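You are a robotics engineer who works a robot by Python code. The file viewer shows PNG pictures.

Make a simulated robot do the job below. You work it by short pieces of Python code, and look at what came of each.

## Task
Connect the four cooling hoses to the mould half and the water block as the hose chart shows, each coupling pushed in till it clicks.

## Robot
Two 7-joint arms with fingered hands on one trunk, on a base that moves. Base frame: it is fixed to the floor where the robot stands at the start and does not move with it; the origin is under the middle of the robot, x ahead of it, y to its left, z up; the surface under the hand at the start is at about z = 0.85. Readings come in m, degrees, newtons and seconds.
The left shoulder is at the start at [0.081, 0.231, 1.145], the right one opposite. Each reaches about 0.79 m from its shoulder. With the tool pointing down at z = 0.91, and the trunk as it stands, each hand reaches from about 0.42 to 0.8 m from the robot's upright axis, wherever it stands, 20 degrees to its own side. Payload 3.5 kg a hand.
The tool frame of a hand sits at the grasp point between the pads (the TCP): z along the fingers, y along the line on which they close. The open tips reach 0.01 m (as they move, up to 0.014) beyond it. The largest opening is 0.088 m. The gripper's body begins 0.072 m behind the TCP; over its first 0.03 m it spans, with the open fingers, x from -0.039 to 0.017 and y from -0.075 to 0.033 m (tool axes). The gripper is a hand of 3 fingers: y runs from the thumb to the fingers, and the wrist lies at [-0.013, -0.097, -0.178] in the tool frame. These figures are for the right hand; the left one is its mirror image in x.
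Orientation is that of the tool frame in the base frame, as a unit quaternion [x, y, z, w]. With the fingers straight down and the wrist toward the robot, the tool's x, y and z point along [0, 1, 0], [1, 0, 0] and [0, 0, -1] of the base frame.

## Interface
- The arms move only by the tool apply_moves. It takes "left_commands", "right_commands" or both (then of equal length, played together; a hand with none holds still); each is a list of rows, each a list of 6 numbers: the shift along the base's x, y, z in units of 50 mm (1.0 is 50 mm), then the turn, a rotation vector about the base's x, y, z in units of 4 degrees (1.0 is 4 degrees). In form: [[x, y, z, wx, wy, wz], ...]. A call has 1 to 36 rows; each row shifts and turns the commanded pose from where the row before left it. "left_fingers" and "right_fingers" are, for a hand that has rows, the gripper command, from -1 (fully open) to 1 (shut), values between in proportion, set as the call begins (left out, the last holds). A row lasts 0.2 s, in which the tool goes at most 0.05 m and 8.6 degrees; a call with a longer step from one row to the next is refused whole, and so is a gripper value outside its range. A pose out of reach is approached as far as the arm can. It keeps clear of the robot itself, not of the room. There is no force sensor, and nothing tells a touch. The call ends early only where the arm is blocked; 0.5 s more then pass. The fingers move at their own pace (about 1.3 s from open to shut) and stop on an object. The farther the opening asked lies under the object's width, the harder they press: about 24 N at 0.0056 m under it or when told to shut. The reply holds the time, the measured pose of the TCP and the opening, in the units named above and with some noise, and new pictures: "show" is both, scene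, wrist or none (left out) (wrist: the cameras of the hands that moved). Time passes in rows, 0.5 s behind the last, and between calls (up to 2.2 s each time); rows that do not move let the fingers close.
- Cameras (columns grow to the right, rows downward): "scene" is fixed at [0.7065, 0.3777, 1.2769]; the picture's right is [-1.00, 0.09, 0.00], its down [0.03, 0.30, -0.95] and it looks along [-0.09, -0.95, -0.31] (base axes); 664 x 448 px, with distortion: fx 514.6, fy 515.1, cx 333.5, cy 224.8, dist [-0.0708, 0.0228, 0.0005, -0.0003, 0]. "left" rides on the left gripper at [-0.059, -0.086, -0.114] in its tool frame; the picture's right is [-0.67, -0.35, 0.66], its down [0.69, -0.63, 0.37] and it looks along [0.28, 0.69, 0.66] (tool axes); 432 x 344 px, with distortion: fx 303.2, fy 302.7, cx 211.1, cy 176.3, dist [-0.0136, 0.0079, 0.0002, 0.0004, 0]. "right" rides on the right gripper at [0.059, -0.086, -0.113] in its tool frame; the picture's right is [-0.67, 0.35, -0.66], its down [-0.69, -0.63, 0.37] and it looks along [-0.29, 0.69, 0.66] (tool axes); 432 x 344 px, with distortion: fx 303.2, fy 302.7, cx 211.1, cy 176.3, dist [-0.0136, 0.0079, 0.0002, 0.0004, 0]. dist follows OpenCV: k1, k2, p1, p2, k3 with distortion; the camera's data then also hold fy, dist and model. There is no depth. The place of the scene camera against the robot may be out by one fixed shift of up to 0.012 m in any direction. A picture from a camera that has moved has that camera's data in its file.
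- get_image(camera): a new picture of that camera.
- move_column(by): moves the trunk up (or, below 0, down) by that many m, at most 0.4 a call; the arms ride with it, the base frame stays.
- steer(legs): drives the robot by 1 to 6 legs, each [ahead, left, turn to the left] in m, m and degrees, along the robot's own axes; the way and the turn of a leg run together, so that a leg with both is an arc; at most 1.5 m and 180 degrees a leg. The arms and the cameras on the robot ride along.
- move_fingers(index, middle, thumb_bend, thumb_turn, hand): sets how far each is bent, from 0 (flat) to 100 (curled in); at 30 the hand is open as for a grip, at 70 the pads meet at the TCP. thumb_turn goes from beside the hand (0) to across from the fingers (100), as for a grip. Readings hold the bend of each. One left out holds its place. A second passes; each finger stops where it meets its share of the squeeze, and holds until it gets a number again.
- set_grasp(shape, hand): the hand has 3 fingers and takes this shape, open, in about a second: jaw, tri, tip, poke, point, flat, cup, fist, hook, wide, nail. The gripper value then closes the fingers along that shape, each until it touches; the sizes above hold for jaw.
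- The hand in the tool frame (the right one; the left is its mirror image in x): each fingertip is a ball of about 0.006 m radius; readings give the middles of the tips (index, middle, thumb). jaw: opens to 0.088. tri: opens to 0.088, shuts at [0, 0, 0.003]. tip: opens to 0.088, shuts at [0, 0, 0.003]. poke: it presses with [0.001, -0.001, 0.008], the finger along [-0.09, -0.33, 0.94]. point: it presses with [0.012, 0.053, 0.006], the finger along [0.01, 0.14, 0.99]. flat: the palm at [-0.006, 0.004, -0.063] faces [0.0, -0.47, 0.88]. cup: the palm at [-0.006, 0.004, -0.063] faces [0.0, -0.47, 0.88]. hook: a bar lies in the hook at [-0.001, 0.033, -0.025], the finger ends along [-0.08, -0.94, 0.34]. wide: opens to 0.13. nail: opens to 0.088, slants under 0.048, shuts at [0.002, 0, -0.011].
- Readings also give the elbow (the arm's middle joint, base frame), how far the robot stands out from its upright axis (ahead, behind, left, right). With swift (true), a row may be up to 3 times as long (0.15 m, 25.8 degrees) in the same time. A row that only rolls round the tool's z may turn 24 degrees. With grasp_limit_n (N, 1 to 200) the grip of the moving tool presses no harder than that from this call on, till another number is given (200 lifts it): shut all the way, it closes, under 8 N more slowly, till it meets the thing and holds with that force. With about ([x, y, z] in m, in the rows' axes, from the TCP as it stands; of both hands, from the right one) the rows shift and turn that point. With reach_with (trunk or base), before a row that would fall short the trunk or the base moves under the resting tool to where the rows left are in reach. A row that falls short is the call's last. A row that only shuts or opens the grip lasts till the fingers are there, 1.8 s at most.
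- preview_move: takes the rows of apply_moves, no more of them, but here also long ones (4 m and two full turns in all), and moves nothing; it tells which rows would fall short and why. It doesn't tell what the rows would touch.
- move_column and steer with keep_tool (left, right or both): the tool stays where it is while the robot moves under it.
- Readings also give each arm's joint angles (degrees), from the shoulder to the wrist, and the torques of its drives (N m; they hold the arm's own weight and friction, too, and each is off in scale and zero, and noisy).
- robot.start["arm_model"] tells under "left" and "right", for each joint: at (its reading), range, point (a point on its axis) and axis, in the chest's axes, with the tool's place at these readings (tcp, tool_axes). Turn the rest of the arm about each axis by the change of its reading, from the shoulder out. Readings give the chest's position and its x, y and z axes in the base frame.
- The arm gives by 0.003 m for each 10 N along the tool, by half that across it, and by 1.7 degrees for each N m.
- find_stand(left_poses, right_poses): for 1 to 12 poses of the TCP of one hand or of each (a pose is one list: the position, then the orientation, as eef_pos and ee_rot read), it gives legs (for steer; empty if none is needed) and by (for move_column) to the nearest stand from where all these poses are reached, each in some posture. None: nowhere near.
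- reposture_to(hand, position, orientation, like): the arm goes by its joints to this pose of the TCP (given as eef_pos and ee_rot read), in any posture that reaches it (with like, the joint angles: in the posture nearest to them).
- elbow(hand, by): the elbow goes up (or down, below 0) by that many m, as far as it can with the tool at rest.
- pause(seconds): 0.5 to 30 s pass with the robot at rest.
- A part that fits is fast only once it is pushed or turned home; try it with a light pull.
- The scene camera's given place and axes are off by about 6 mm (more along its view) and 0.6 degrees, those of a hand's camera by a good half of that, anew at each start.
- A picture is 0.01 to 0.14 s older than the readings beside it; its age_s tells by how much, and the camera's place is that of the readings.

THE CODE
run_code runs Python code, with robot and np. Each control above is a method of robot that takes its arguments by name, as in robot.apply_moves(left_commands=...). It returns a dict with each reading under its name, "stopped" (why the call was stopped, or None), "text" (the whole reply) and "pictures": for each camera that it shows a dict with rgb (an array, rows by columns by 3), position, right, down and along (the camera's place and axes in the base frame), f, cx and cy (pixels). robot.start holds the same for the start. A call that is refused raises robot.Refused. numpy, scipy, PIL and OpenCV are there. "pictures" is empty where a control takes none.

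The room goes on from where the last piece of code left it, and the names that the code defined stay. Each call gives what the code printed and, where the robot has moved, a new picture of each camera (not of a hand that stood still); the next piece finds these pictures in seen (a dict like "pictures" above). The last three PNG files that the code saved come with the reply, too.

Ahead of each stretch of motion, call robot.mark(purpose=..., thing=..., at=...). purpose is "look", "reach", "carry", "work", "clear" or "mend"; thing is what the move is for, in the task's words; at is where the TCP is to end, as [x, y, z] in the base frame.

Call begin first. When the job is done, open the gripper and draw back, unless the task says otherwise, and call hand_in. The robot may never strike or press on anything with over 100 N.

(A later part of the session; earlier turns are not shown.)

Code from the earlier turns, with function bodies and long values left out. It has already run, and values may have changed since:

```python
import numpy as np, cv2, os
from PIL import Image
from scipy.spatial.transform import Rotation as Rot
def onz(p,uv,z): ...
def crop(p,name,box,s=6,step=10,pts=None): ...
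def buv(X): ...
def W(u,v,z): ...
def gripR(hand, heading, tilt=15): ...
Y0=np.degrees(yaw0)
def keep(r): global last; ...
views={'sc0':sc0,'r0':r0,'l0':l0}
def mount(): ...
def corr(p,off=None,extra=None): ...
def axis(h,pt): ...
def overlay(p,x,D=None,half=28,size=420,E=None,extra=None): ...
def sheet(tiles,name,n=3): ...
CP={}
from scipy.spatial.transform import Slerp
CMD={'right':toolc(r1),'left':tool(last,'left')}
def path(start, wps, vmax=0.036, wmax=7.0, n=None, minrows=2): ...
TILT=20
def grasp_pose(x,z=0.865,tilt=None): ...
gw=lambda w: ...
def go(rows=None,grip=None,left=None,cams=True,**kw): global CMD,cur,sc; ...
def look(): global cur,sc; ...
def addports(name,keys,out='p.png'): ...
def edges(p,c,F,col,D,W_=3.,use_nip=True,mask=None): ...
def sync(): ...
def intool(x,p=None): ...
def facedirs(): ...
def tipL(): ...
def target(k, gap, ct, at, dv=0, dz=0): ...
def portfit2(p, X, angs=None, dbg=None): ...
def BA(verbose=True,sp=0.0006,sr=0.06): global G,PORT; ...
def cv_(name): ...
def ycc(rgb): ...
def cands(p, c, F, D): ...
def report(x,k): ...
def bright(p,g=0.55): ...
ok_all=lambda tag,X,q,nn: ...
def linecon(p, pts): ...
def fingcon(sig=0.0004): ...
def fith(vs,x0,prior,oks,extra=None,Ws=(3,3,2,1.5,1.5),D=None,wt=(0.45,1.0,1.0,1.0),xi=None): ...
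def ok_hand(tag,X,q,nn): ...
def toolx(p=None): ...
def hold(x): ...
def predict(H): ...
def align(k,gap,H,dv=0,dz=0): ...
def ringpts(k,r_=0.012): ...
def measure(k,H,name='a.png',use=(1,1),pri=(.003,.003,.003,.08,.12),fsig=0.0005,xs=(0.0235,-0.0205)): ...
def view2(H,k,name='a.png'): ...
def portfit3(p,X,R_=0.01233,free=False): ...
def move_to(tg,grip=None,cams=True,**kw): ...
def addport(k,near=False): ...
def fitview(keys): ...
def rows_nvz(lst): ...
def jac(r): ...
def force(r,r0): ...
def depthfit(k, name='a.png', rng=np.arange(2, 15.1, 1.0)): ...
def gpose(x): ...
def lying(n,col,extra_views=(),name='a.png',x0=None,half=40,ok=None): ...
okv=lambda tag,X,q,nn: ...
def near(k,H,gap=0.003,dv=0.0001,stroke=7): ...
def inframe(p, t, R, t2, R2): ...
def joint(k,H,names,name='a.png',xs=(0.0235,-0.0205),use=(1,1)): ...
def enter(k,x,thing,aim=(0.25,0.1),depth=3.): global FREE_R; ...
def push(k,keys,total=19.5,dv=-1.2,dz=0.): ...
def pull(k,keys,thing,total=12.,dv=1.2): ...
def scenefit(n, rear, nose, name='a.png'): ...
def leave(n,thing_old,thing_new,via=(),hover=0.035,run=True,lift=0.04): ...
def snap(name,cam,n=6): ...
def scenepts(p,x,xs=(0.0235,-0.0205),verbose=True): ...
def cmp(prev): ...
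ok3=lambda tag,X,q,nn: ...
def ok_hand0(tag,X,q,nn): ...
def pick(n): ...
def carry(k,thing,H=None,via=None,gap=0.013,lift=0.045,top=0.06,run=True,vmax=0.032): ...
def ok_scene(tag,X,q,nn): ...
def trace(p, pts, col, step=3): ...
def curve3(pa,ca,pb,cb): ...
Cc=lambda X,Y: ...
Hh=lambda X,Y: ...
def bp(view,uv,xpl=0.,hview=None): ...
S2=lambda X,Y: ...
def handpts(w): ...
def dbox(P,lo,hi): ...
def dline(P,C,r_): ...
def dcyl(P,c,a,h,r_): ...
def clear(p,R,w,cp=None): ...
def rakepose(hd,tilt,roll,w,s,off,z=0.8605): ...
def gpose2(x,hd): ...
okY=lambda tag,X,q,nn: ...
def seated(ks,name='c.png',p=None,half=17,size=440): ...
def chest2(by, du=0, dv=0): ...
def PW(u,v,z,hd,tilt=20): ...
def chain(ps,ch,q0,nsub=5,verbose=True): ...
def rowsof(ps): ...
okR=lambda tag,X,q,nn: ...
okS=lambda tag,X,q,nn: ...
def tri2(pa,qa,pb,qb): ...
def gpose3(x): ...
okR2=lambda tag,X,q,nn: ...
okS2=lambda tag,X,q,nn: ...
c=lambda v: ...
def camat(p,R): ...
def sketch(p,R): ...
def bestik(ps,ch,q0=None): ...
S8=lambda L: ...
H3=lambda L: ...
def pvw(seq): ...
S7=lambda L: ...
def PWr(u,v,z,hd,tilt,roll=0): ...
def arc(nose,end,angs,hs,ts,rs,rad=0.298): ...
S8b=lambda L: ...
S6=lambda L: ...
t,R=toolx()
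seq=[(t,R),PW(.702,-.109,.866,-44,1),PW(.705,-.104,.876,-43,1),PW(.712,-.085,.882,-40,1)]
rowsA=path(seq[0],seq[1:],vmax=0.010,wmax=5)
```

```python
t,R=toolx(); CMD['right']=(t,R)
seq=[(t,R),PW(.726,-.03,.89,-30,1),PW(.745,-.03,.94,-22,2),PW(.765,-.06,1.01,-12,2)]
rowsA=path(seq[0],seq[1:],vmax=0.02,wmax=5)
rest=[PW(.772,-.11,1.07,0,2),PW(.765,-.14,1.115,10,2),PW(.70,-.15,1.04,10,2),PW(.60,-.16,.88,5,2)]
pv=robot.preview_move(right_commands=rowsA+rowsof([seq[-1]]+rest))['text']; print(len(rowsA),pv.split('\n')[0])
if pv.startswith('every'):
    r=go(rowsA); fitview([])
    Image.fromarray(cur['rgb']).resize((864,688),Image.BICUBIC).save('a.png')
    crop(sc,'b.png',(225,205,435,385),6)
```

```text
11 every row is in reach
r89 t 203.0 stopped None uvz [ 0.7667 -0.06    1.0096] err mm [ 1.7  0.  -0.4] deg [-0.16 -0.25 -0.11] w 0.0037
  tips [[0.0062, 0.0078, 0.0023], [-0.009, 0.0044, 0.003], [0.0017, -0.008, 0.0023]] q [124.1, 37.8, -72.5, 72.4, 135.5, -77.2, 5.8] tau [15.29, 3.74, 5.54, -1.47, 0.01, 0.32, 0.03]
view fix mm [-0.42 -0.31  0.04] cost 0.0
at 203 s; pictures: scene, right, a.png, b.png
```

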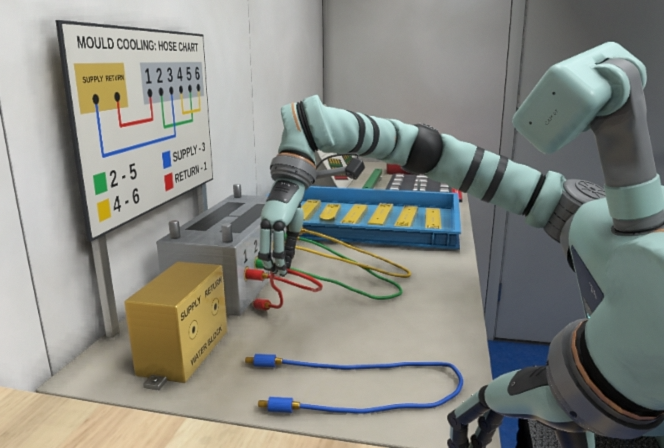

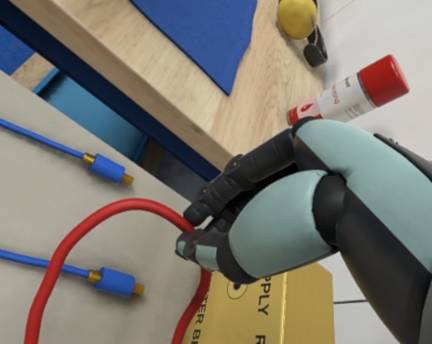

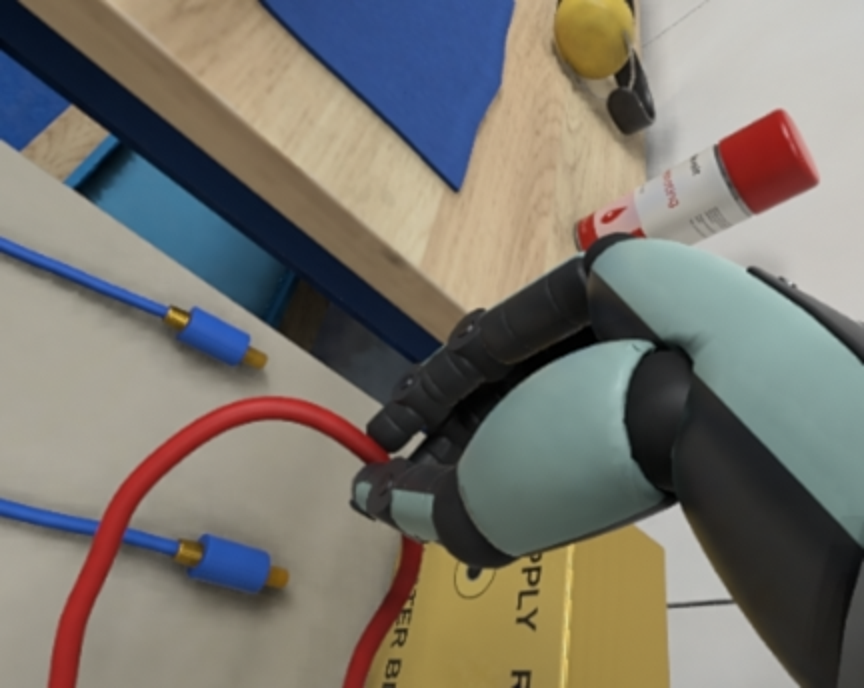

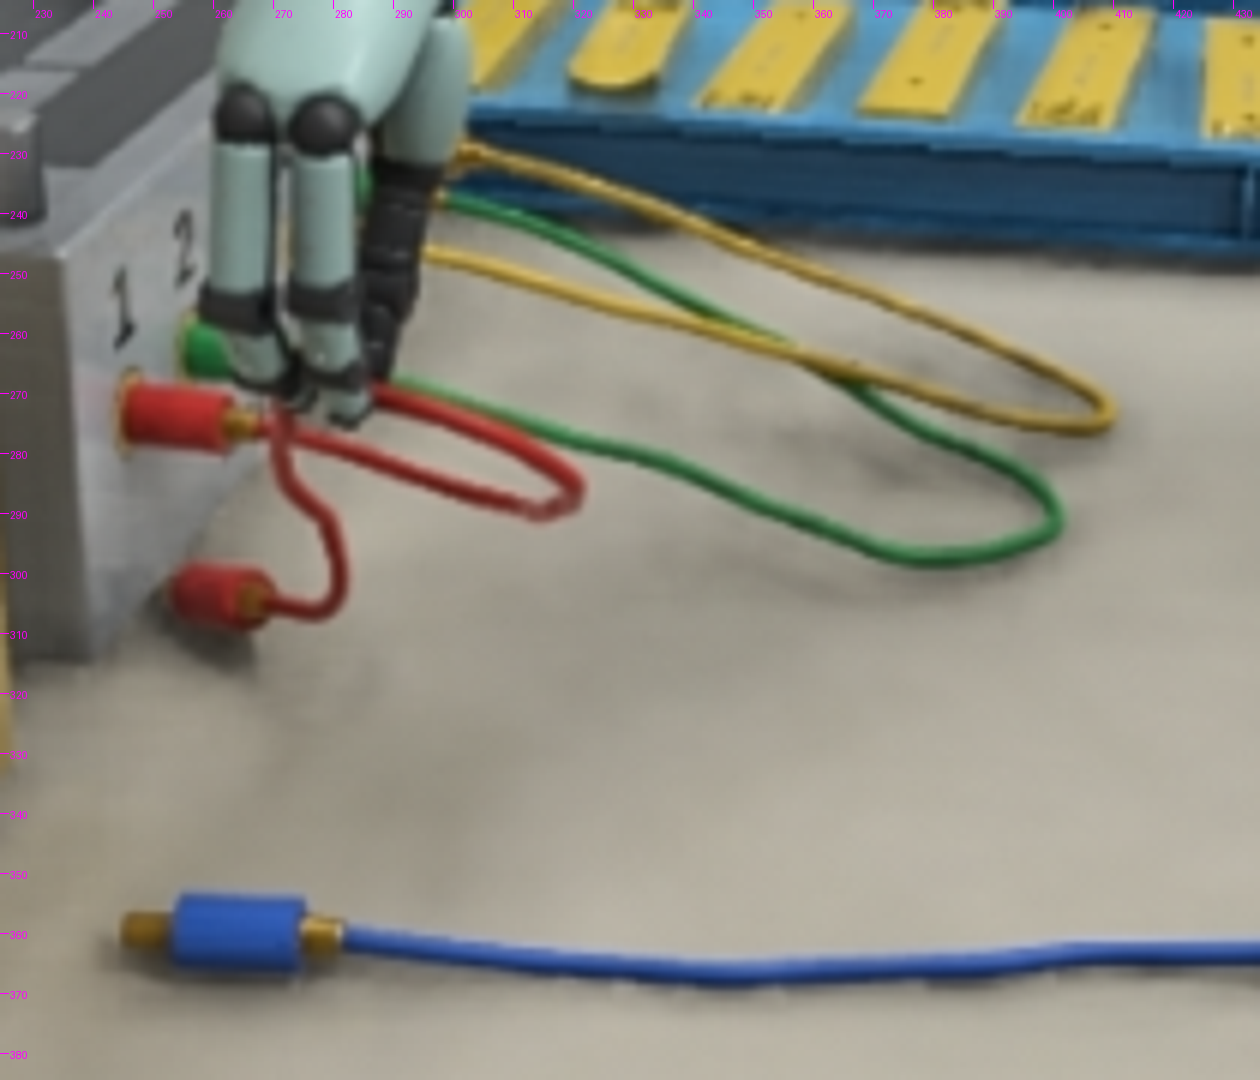

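```python
print('Ra now',buv(onz(corr(sc),(261,304),0.862)))
t,R=toolx(); CMD['right']=(t,R)
seq=[(t,R),PW(.768,-.075,1.06,0,2),PW(.77,-.10,1.105,10,2)]
rowsA=path(seq[0],seq[1:],vmax=0.018,wmax=5)
rest=[PW(.71,-.18,1.08,18,2),PW(.653,-.226,1.02,24,2),PW(.632,-.24,.90,25,2)]
pv=robot.preview_move(right_commands=rowsA+rowsof([seq[-1]]+rest))['text']; print(len(rowsA),pv.split('\n')[0])
if pv.startswith('every'):
    r=go(rowsA); fitview([])
    Image.fromarray(cur['rgb']).resize((864,688),Image.BICUBIC).save('a.png')
    crop(sc,'b.png',(205,175,435,385),5)
```

```text
Ra now [ 0.8621 -0.2294  0.862 ]
8 every row is in reach
  moving right 18
r90 t 205.1 stopped None uvz [ 0.7689 -0.0998  1.1046] err mm [-1.1  0.2 -0.4] deg [-0.5   0.32  0.17] w 0.003
  tips [[0.0047, 0.0052, 0.0033], [-0.0089, 0.0008, 0.0008], [0.0004, -0.0085, 0.0023]] q [126.8, 27.9, -49.8, 41.8, 154.0, -120.2, -5.7] tau [16.16, 4.07, 3.6, 0.31, 0.31, 0.32, 0.01]
view fix mm [0.   0.15 0.06] cost 0.0
at 205 s; pictures: scene, right, a.png, b.png
```

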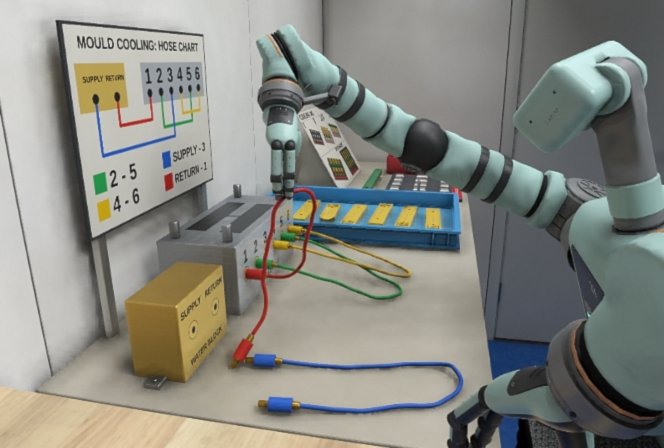

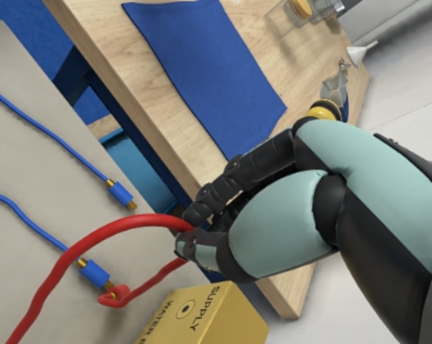

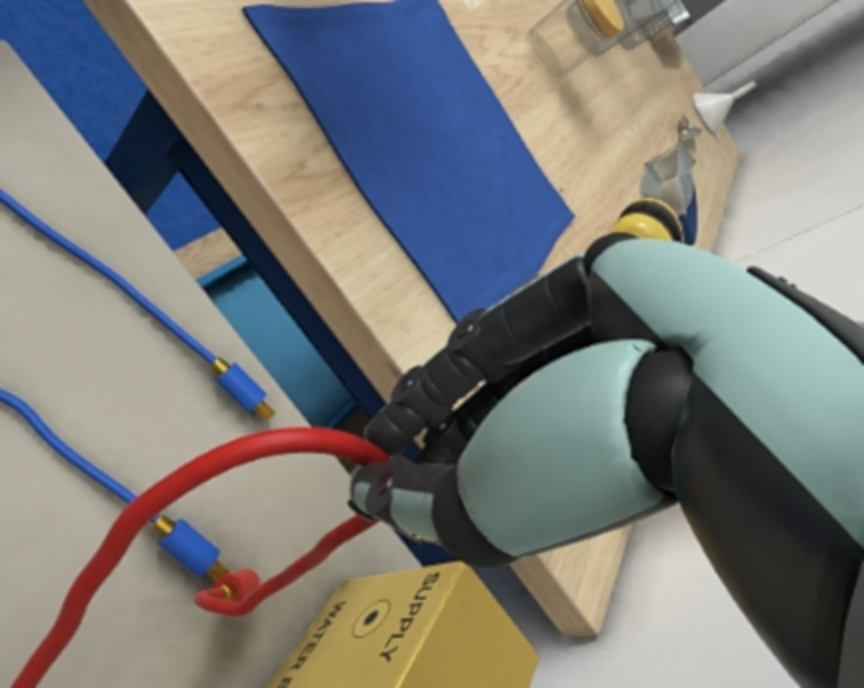

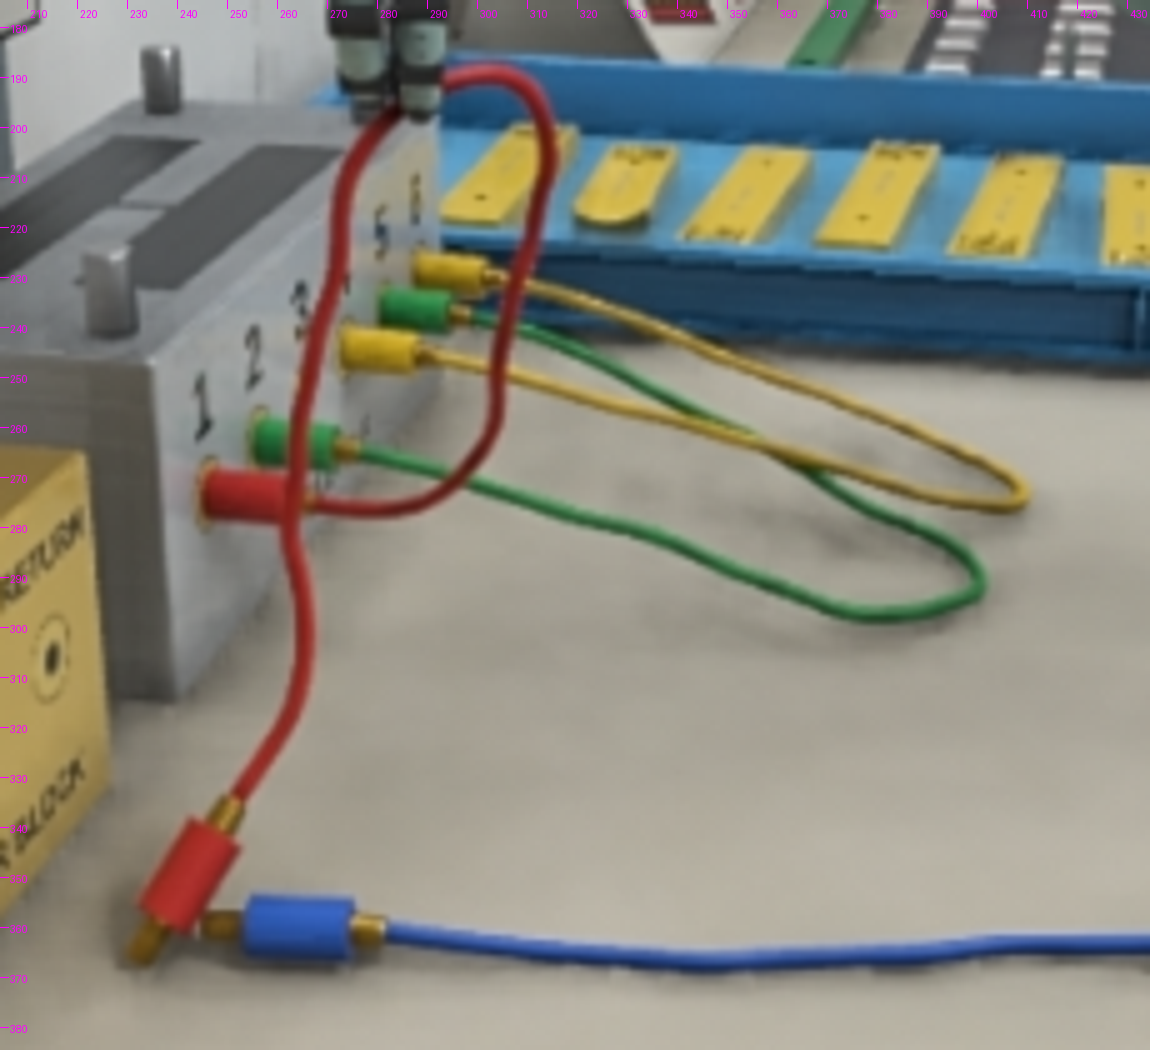

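```python
print('nose',buv(onz(corr(sc),(233,366),0.855)))
t,R=toolx(); CMD['right']=(t,R)
seq=[(t,R),PW(.79,-.17,1.108,8,2),PW(.79,-.228,1.108,8,2),PW(.725,-.222,1.085,14,2),PW(.66,-.225,1.01,20,2),PW(.635,-.228,.92,22,2)]
rowsA=path(seq[0],seq[1:],vmax=0.024,wmax=5)
pv=robot.preview_move(right_commands=rowsA)['text']; print(len(rowsA),pv.split('\n')[0])
if pv.startswith('every'):
    robot.mark(purpose='carry',thing='red hose (lay it straight before RETURN)',at=list(map(float,seq[-1][0])))
    r=go(rowsA); fitview([])
    Image.fromarray(cur['rgb']).resize((864,688),Image.BICUBIC).save('a.png')
    crop(sc,'b.png',(205,215,435,385),5)
```

```text
nose [ 0.8399 -0.0422  0.855 ]
18 every row is in reach
r91 t 209.4 stopped None uvz [ 0.6343 -0.2281  0.92  ] err mm [-0.7 -0.1  0. ] deg [ 0.32 -0.13 -0.02] w 0.0028
  tips [[0.0064, 0.005, 0.0034], [-0.0095, 0.0003, 0.0013], [0.0004, -0.0085, 0.0023]] q [80.9, 55.4, -32.5, 112.3, 146.4, -107.2, -3.8] tau [12.37, 4.2, 5.26, -0.33, 0.22, 0.22, 0.07]
view fix mm [ 0.31  0.15 -0.64] cost 0.0
at 209 s; pictures: scene, right, a.png, b.png
```

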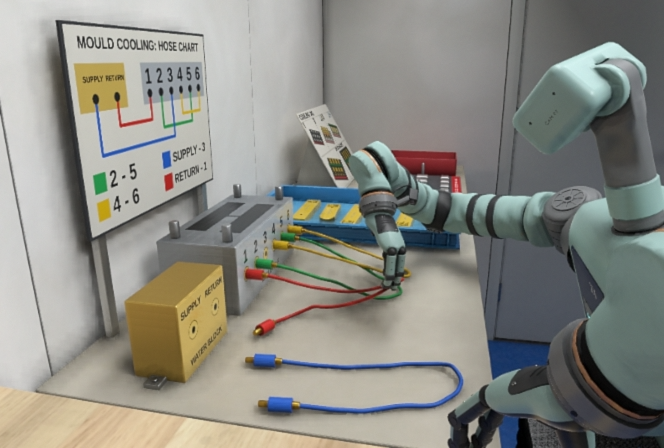

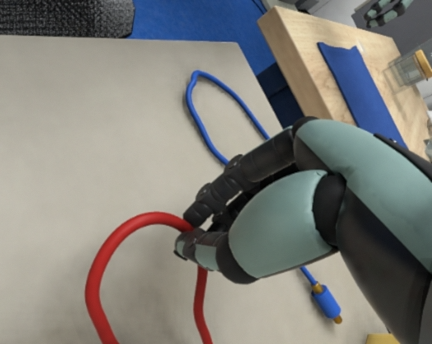

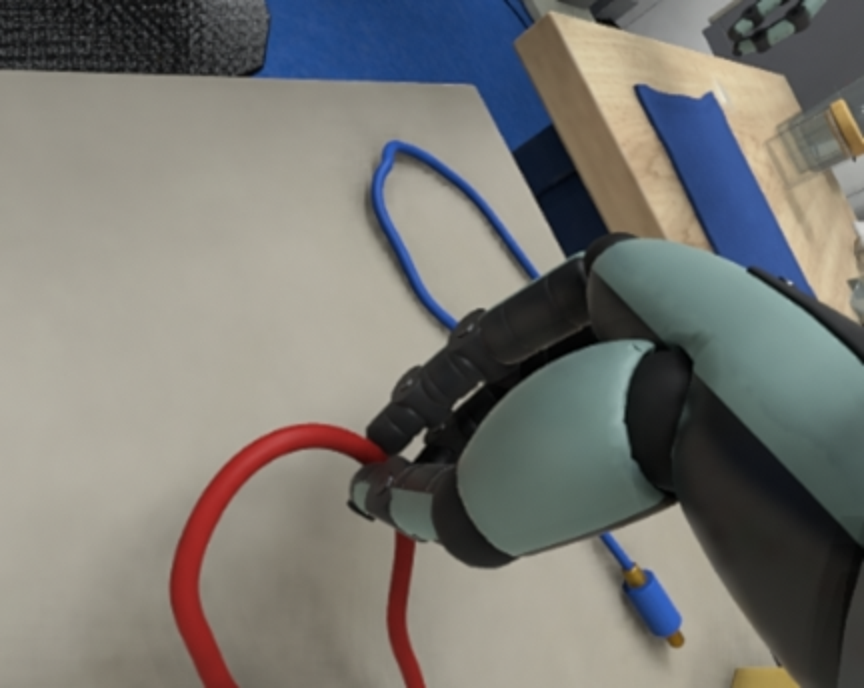

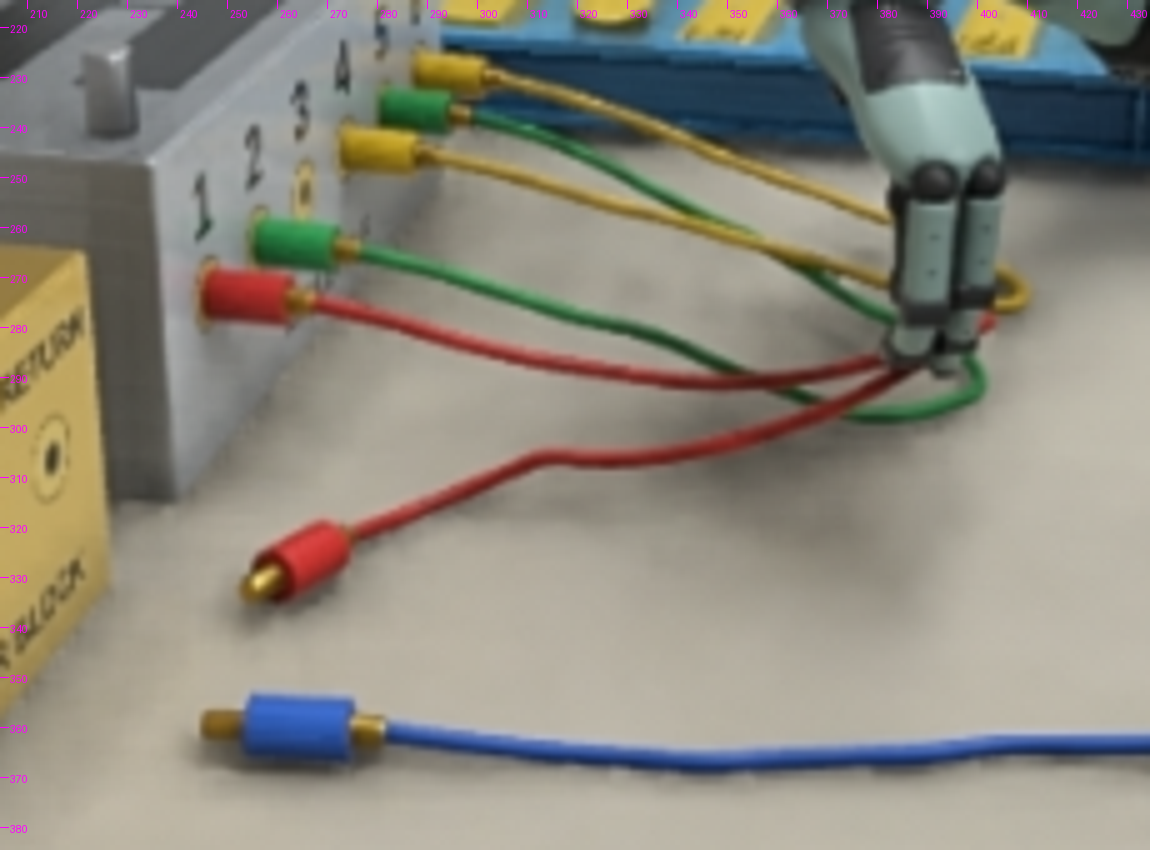

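```python
t,R=toolx(); CMD['right']=(t,R)
rowsA=path((t,R),[PW(.630,-.215,.878,16,2)],vmax=0.018,wmax=5)
r=go(rowsA,cams=False)
robot.mark(purpose='clear',thing='red hose',at=list(map(float,CMD['right'][0])))
r=go([[0]*6],grip=gw(0.036),grasp_limit_n=200); fitview([])
crop(snap('scA','scene',12),'b.png',(235,265,345,375),10)
```

```text
r92 t 211.6 stopped None uvz [ 0.6311 -0.2163  0.879 ] err mm [ 1.1 -1.3  1. ] deg [0.   0.1  0.03] w 0.0353
  tips [[0.0057, 0.0241, 0.0033], [-0.0089, 0.024, 0.0031], [0.0002, -0.0244, 0.0027]] q [75.2, 53.5, -33.6, 116.7, 135.0, -101.2, -0.8] tau [11.52, 4.54, 5.41, 0.4, 0.19, 0.29, 0.03]
view fix mm [-0.12 -0.64  0.1 ] cost 0.0
at 212 s; pictures: scene, right, b.png
```

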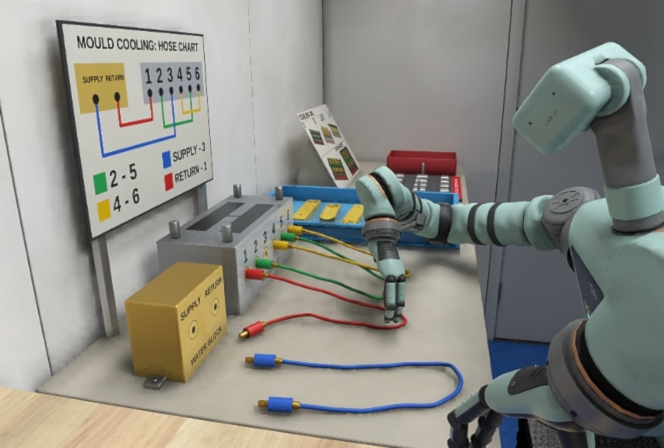

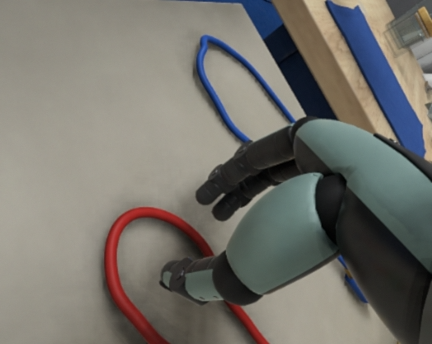

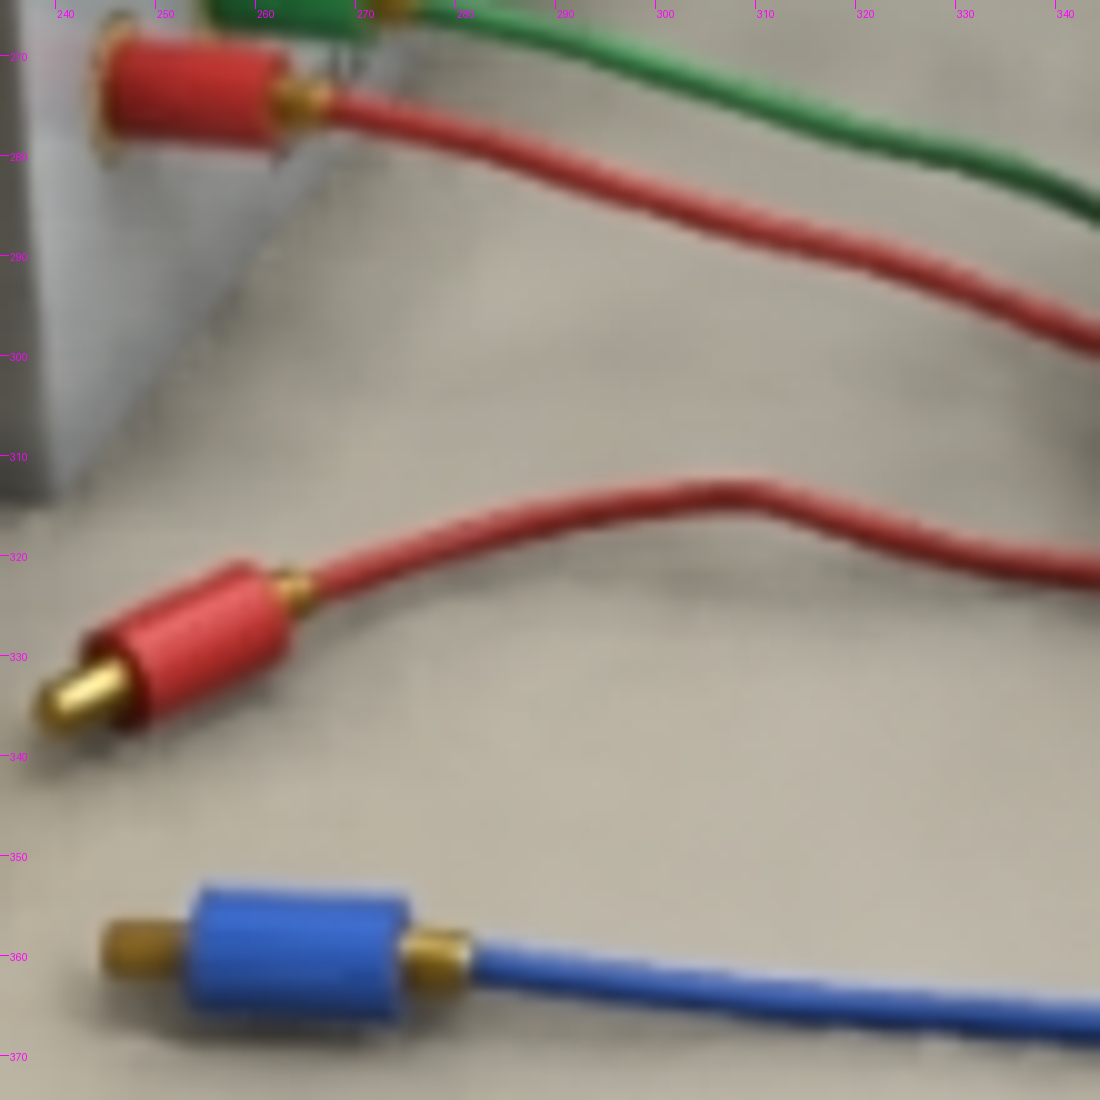

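```python
x0,x=scenefit('Ra',(260.5,324.7),(245.3,332.5))
p=corr(views['scA'])
xx,i=fith([p],x,np.array([.008,.008,.002,.15,.15]),[lambda tag,X,q,nn:tag!='rim'],Ws=(2,1.5,1.5),wt=(.5,),extra=lambda y:[(y[2]-(0.8608+0.015*abs(y[4])))/0.0003])
print(buv(xx[:3]),np.degrees(xx[3])-Y0,np.degrees(xx[4]),i['n'],i['med'])
sheet([overlay(p,x,half=22,size=500),overlay(p,xx,half=22,size=500,E=i['E'][0])],'a.png',2)
gp,gR=gpose3(xx); print(clear(gp,gR,0.036))
```

```text
Ra picked [ 0.8458 -0.1436  0.8608] 62.4 fit [ 0.8451 -0.1413  0.8608] 60.7 [71] [0.14]
[ 0.8449 -0.1409  0.8611] 60.08170052916617 -1.1073087634114847 [73] [0.13]
{'mould': '-11 flange', 'block': '25 thumb', 'pin': '-4 flange', 'table': '1 index', 'redcpl': '29 cam', 'redhose': '41 cam', 'greenhose': '27 cam'}
at 212 s; pictures: a.png
```

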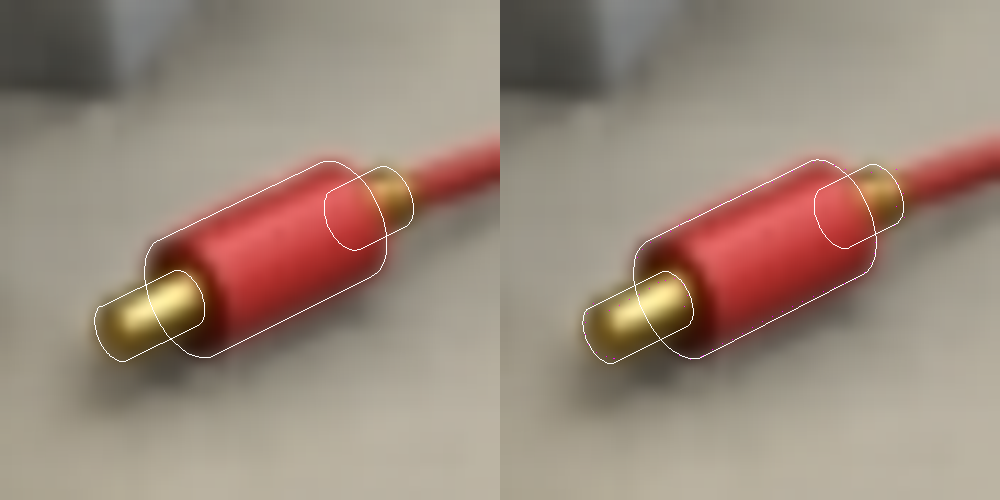

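```python
CP['Ra']=np.r_[xx[:2],0.8608,xx[3],0]
for hd in (50,45,40,35,30,25):
    gp,gR=gpose2(CP['Ra'],hd); print(hd,clear(gp,gR,0.036),clear(gp+[0,0,0.035],gR,0.036)['pin'],clear(gp+[0,0,0.035],gR,0.036)['mould'])
for nm in ['r48','r49','r50']:
    t_,R_=toolx(views[nm]); print(nm,buv(t_),'hand heading',round(np.degrees(np.arctan2(R_[1,1],R_[0,1]))-90-Y0,1))
print('Y2 heading',np.degrees(CP['Y2'][3])-Y0)
```

```text
50 {'mould': '-11 flange', 'block': '29 thumb', 'pin': '-6 flange', 'table': '0 index', 'redcpl': '28 flange', 'redhose': '36 flange', 'greenhose': '17 cam'} 6 flange 8 flange
45 {'mould': '-7 flange', 'block': '31 thumb', 'pin': '-2 flange', 'table': '0 index', 'redcpl': '27 flange', 'redhose': '35 flange', 'greenhose': '19 cam'} 10 flange 11 flange
40 {'mould': '-2 flange', 'block': '33 thumb', 'pin': '5 flange', 'table': '0 index', 'redcpl': '27 flange', 'redhose': '34 flange', 'greenhose': '22 cam'} 14 flange 14 flange
35 {'mould': '3 flange', 'block': '36 thumb', 'pin': '12 flange', 'table': '0 index', 'redcpl': '27 flange', 'redhose': '33 flange', 'greenhose': '25 cam'} 19 flange 18 flange
30 {'mould': '9 flange', 'block': '38 thumb', 'pin': '20 flange', 'table': '0 index', 'redcpl': '29 flange', 'redhose': '34 flange', 'greenhose': '28 cam'} 24 flange 23 flange
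25 {'mould': '14 flange', 'block': '40 thumb', 'pin': '27 flange', 'table': '0 index', 'redcpl': '31 flange', 'redhose': '33 cam', 'greenhose': '34 cam'} 29 flange 27 flange
r48 [ 0.8081 -0.1602  0.8897] hand heading 48.0
r49 [ 0.8114 -0.161   0.8648] hand heading 49.7
r50 [ 0.8095 -0.1613  0.8632] hand heading 49.8
Y2 heading -2.6250587728042802
at 212 s; pictures: none, as the robot has not moved
```

```python
t,R=toolx(); CMD['right']=(t,R)
gp,gR=gpose2(CP['Ra'],30); mid=Slerp([0,1],Rot.from_matrix([R,gR]))
wps=[(t+W(0.005,0.003,0.03),R),(W(.74,-.175,.94),mid(0.55).as_matrix()),(gp+W(-0.008,0,0.05),gR),(gp+[0,0,0.028],gR)]
rowsA=path((t,R),wps,vmax=0.034)
pv=robot.preview_move(right_commands=rowsA+[[0,0,-0.56,0,0,0]])['text']; print(len(rowsA),pv.split('\n')[0])
if pv.startswith('every'):
    robot.mark(purpose='reach',thing='red hose coupling',at=list(map(float,gp)))
    r=go(rowsA,grip=gw(0.04)); fitview([])
    x=lying('Ra','red',ok=okv,half=50)
    Image.fromarray(cur['rgb']).resize((864,688),Image.BICUBIC).save('b.png')
```

```text
10 every row is in reach
r93 t 214.7 stopped None uvz [ 0.8409 -0.1431  0.8911] err mm [0.3 0.3 0.1] deg [ 0.03 -0.01 -0.13] w 0.0388
  tips [[0.0052, 0.0257, 0.003], [-0.0087, 0.0257, 0.0025], [0.0003, -0.0264, 0.0028]] q [92.8, 26.3, -30.2, 57.7, 124.2, -109.5, -47.7] tau [15.97, 4.44, 4.07, 2.83, 0.34, 0.26, 0.07]
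view fix mm [-0.59 -0.07 -0.01] cost 0.0
Ra [ 0.8456 -0.1404  0.8608] heading 60.8 [174] [0.2] moved mm [0.7 0.6 0. ]
at 215 s; pictures: scene, right, a.png, b.png
```

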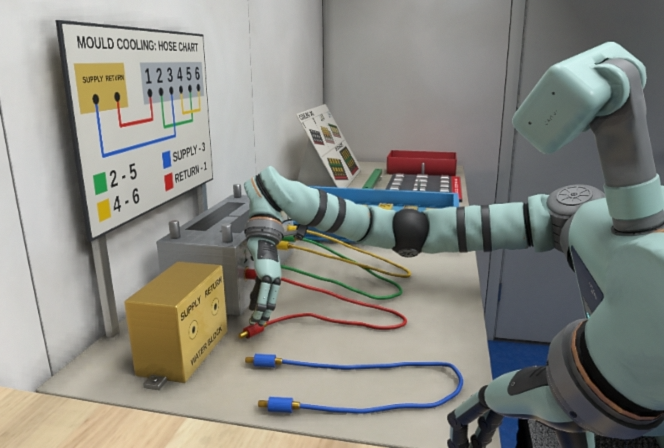

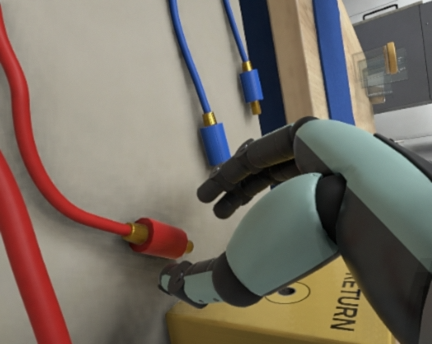

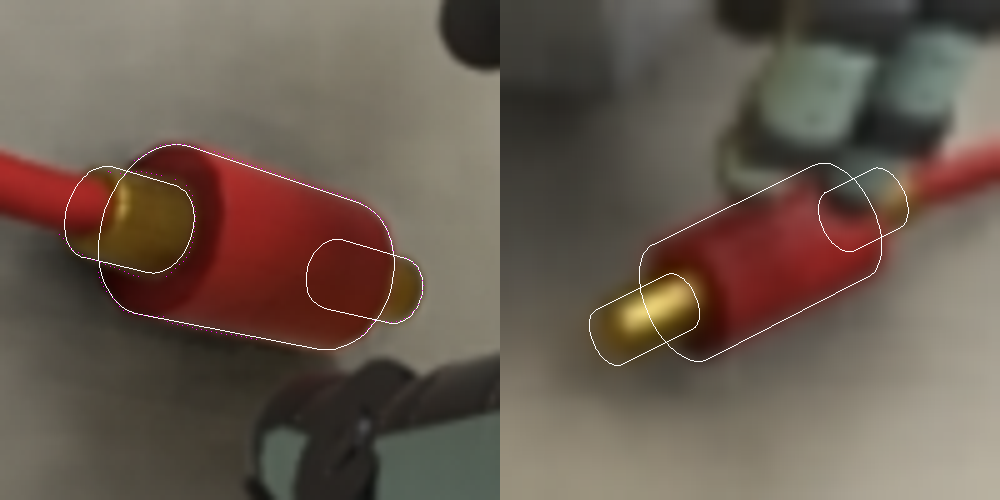

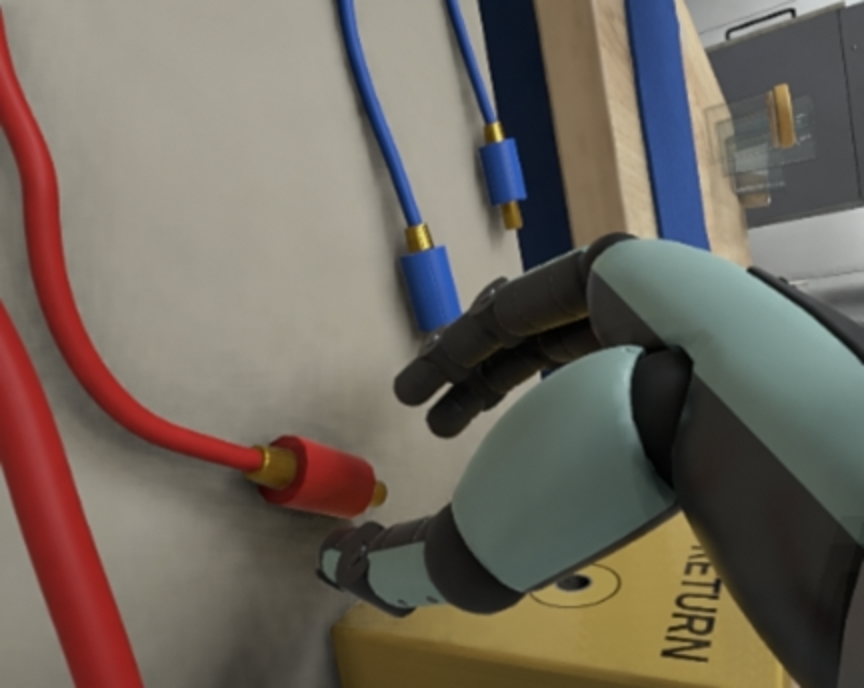

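```python
x=CP['Ra']; a=axis(x[3],0); l=np.array([-a[1],a[0],0]); S0=x[:3]-0.007*a-0.0225*l; dpush=W(np.cos(np.radians(163)),np.sin(np.radians(163)),0)
def bythumb(S,hd,z=0.8642):
    R_=gripR('right',hd+Y0,TILT); p=S+0.0264*R_[:,1]; p[2]=z; return p,R_
wps=[bythumb(S0,30,0.878),bythumb(S0,30),bythumb(S0+0.015*dpush,36),bythumb(S0+0.03*dpush,45)]
for p_,R_ in wps: print(buv(p_),clear(p_,R_,0.04,CP['Ra']))
CMD['right']=toolx(); rowsA=path(CMD['right'],wps,vmax=0.011,wmax=4)
pv=robot.preview_move(right_commands=rowsA)['text']; print(len(rowsA),pv.split('\n')[0])
```

```text
[ 0.8486 -0.1346  0.878 ] {'mould': '4 flange', 'block': '26 thumb', 'pin': '18 flange', 'table': '15 index', 'redcpl': '44 flange', 'redhose': '43 cam', 'greenhose': '43 cam', 'yellow': '13 index'}
[ 0.8486 -0.1346  0.8642] {'mould': '1 flange', 'block': '26 thumb', 'pin': '10 flange', 'table': '2 index', 'redcpl': '31 flange', 'redhose': '31 cam', 'greenhose': '31 cam', 'yellow': '8 thumb'}
[ 0.8319 -0.1317  0.8642] {'mould': '12 flange', 'block': '37 thumb', 'pin': '14 flange', 'table': '2 index', 'redcpl': '35 flange', 'redhose': '31 cam', 'greenhose': '31 cam', 'yellow': '-7 thumb'}
[ 0.8144 -0.13    0.8642] {'mould': '17 flange', 'block': '40 flange', 'pin': '16 flange', 'table': '2 index', 'redcpl': '39 flange', 'redhose': '31 cam', 'greenhose': '30 cam', 'yellow': '-8 thumb'}
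8 every row is in reach
at 215 s; pictures: scene
```

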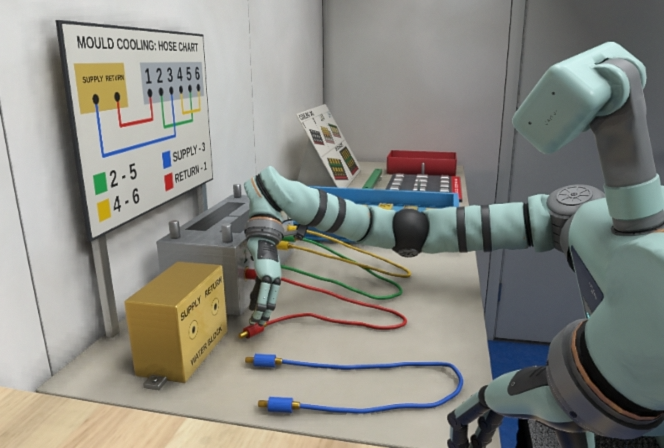

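```python
S0=x[:3]-0.007*a-0.0195*l
wps=[bythumb(S0,21,0.878),bythumb(S0,21),bythumb(S0+0.014*dpush,32),bythumb(S0+0.028*dpush,45)]
for p_,R_ in wps: print(buv(p_),clear(p_,R_,0.04,CP['Ra']))
CMD['right']=toolx(); rowsA=path(CMD['right'],wps,vmax=0.011,wmax=4)
pv=robot.preview_move(right_commands=rowsA)['text']; print(len(rowsA),pv.split('\n')[0])
ok=all(int(clear(p_,R_,0.04)['mould'].split()[0])>=8 for p_,R_ in wps)
if pv.startswith('every') and ok:
    robot.mark(purpose='reach',thing='red hose coupling',at=list(map(float,wps[-1][0])))
    r=go(rowsA); fitview([])
    Image.fromarray(cur['rgb']).resize((1296,1032),Image.BICUBIC).save('b.png')
    crop(sc,'c.png',(225,290,325,375),9)
```

```text
[ 0.8497 -0.1314  0.878 ] {'mould': '12 flange', 'block': '28 thumb', 'pin': '26 flange', 'table': '15 index', 'redcpl': '47 flange', 'redhose': '43 cam', 'greenhose': '53 cam', 'yellow': '10 thumb'}
[ 0.8497 -0.1314  0.8642] {'mould': '10 flange', 'block': '28 thumb', 'pin': '23 flange', 'table': '2 index', 'redcpl': '35 flange', 'redhose': '30 cam', 'greenhose': '42 cam', 'yellow': '5 thumb'}
[ 0.8318 -0.1295  0.8642] {'mould': '16 flange', 'block': '38 thumb', 'pin': '20 flange', 'table': '2 index', 'redcpl': '37 flange', 'redhose': '30 cam', 'greenhose': '36 cam', 'yellow': '-9 thumb'}
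[ 0.8137 -0.1291  0.8642] {'mould': '18 flange', 'block': '39 flange', 'pin': '17 flange', 'table': '2 index', 'redcpl': '39 flange', 'redhose': '31 cam', 'greenhose': '31 cam', 'yellow': '-7 thumb'}
11 every row is in reach
r94 t 217.1 stopped None uvz [ 0.8139 -0.128   0.8654] err mm [0.2 1.1 1.2] deg [ 0.25 -0.17  0.29] w 0.0389
  tips [[0.0052, 0.0257, 0.003], [-0.0087, 0.0257, 0.0025], [0.0003, -0.0264, 0.0028]] q [91.9, 23.1, -31.2, 55.0, 132.0, -118.1, -56.3] tau [16.68, 3.38, 3.7, 2.46, 0.36, 0.2, 0.05]
view fix mm [-0.88  0.11 -0.02] cost 0.0
at 217 s; pictures: scene, right, b.png, c.png
```

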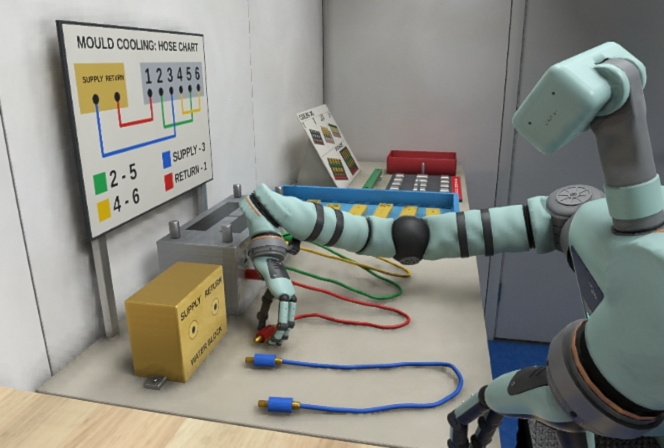

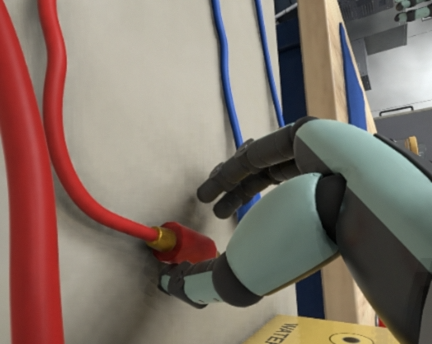

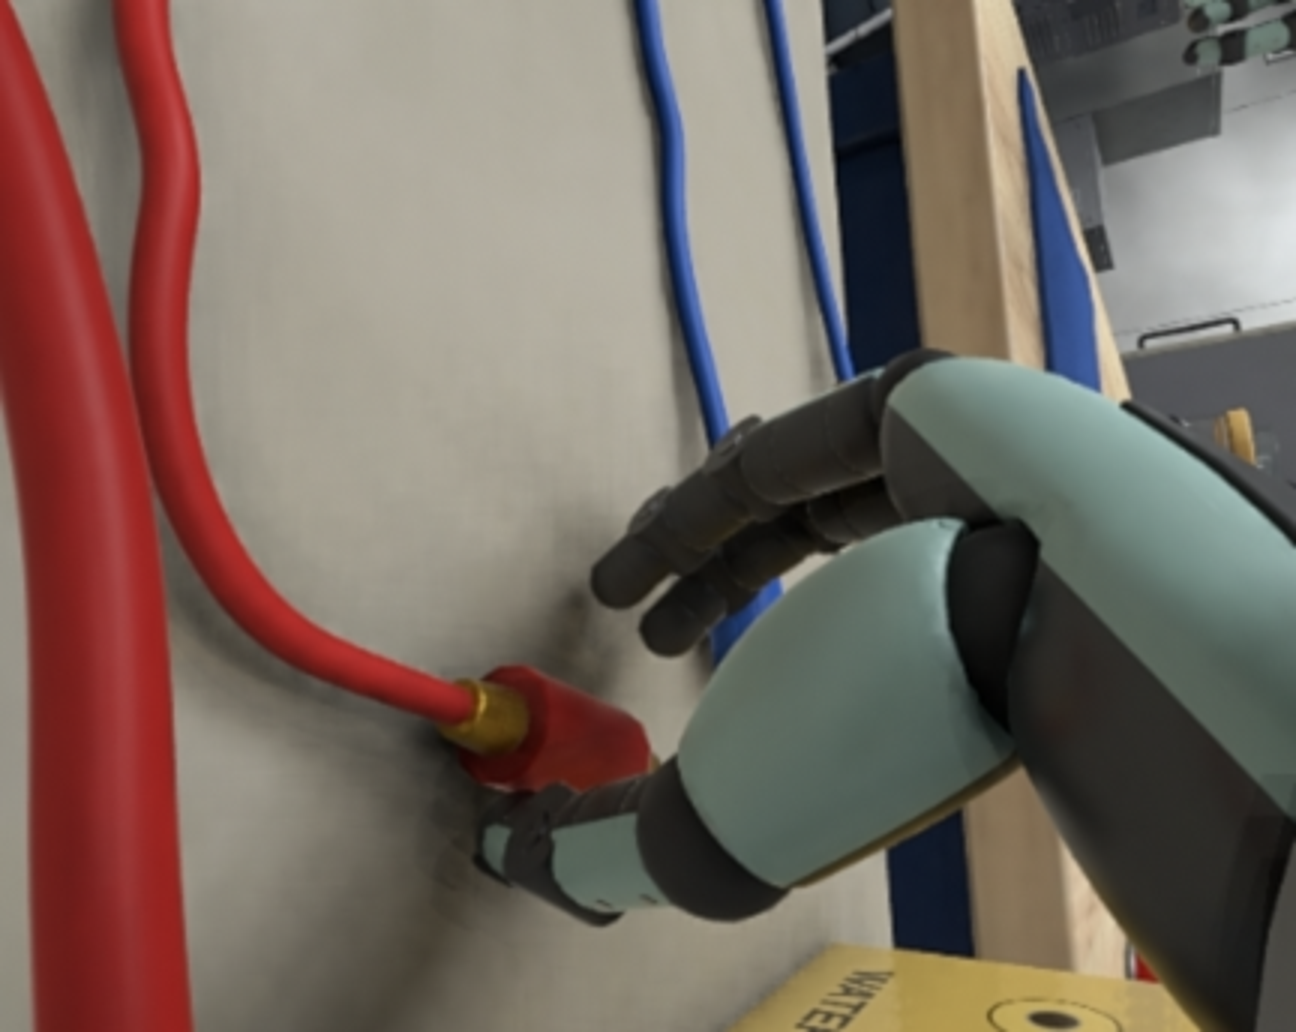

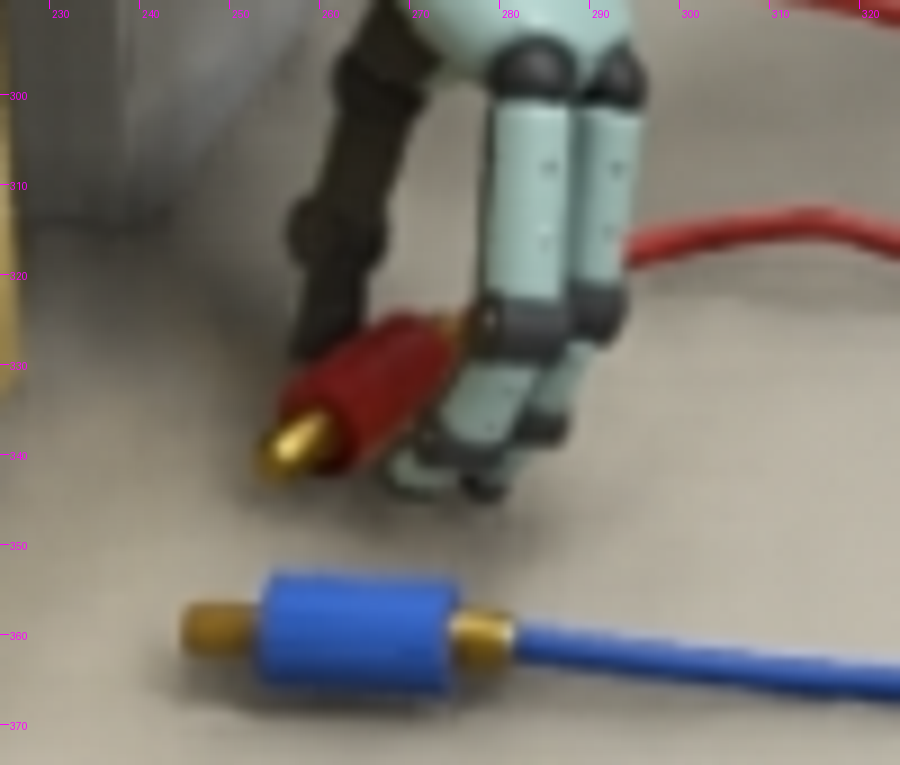

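```python
ph=cv_(cur['name']); ps=corr(sc)
a_=onz(ph,(167,240),0.8608); b_=onz(ps,(258.7,337.3),0.8608); d=(b_-a_)/np.linalg.norm(b_-a_); x0=np.r_[(a_+b_)/2,np.arctan2(d[1],d[0]),0]; print(buv(x0[:3]),np.degrees(x0[3])-Y0,np.linalg.norm(b_-a_))
okA=lambda tag,X,q,nn: tag in('body','fer') and ok_all(tag,X,q,nn) and q[1]<256
okB=lambda tag,X,q,nn: tag!='rim' and (tag=='nip' or (tag=='body' and 262<q[0]<272 and (q[1]<327 or q[0]<265)) or (tag=='body' and q[0]<258 and q[1]>331))
x,i=fith([ph,ps],x0,np.array([.006,.006,.0008,.2,.05]),[okA,okB],Ws=(4,3,2,1.5),wt=(.5,.5)); print(buv(x[:3]),np.degrees(x[3])-Y0,np.degrees(x[4]),i['n'],i['med'])
sheet([overlay(ph,x,half=50,size=550,E=i['E'][0]),overlay(ps,x,half=22,size=550,E=i['E'][1])],'a.png',2)
for hd in (70,65,60,55,50):
    gp,gR=gpose2(x,hd); print(hd,clear(gp,gR,0.036),robot.preview_move(right_commands=rowsof([toolx(),(gp,gR)]))['text'].split('\n')[0][:100])
```

```text
[ 0.822  -0.1333  0.8608] 70.57036235668306 0.031117905813572877
[ 0.8214 -0.1339  0.8607] 73.33235694581853 -1.463311176014415 [129, 37] [0.24, 0.37]
70 {'mould': '-3 cam', 'block': '17 flange', 'pin': '-14 flange', 'table': '0 index', 'redcpl': '19 cam', 'redhose': '31 cam', 'greenhose': '29 cam'} every row is in reach
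65 {'mould': '3 flange', 'block': '22 flange', 'pin': '-12 flange', 'table': '0 index', 'redcpl': '21 cam', 'redhose': '30 cam', 'greenhose': '23 cam'} every row is in reach
60 {'mould': '4 flange', 'block': '28 flange', 'pin': '-8 flange', 'table': '0 index', 'redcpl': '24 cam', 'redhose': '30 cam', 'greenhose': '20 cam'} every row is in reach
55 {'mould': '6 flange', 'block': '33 flange', 'pin': '-2 flange', 'table': '0 index', 'redcpl': '30 cam', 'redhose': '32 cam', 'greenhose': '21 cam'} every row is in reach
50 {'mould': '9 flange', 'block': '38 flange', 'pin': '6 flange', 'table': '0 index', 'redcpl': '33 flange', 'redhose': '33 cam', 'greenhose': '23 cam'} every row is in reach
at 217 s; pictures: scene, a.png
```

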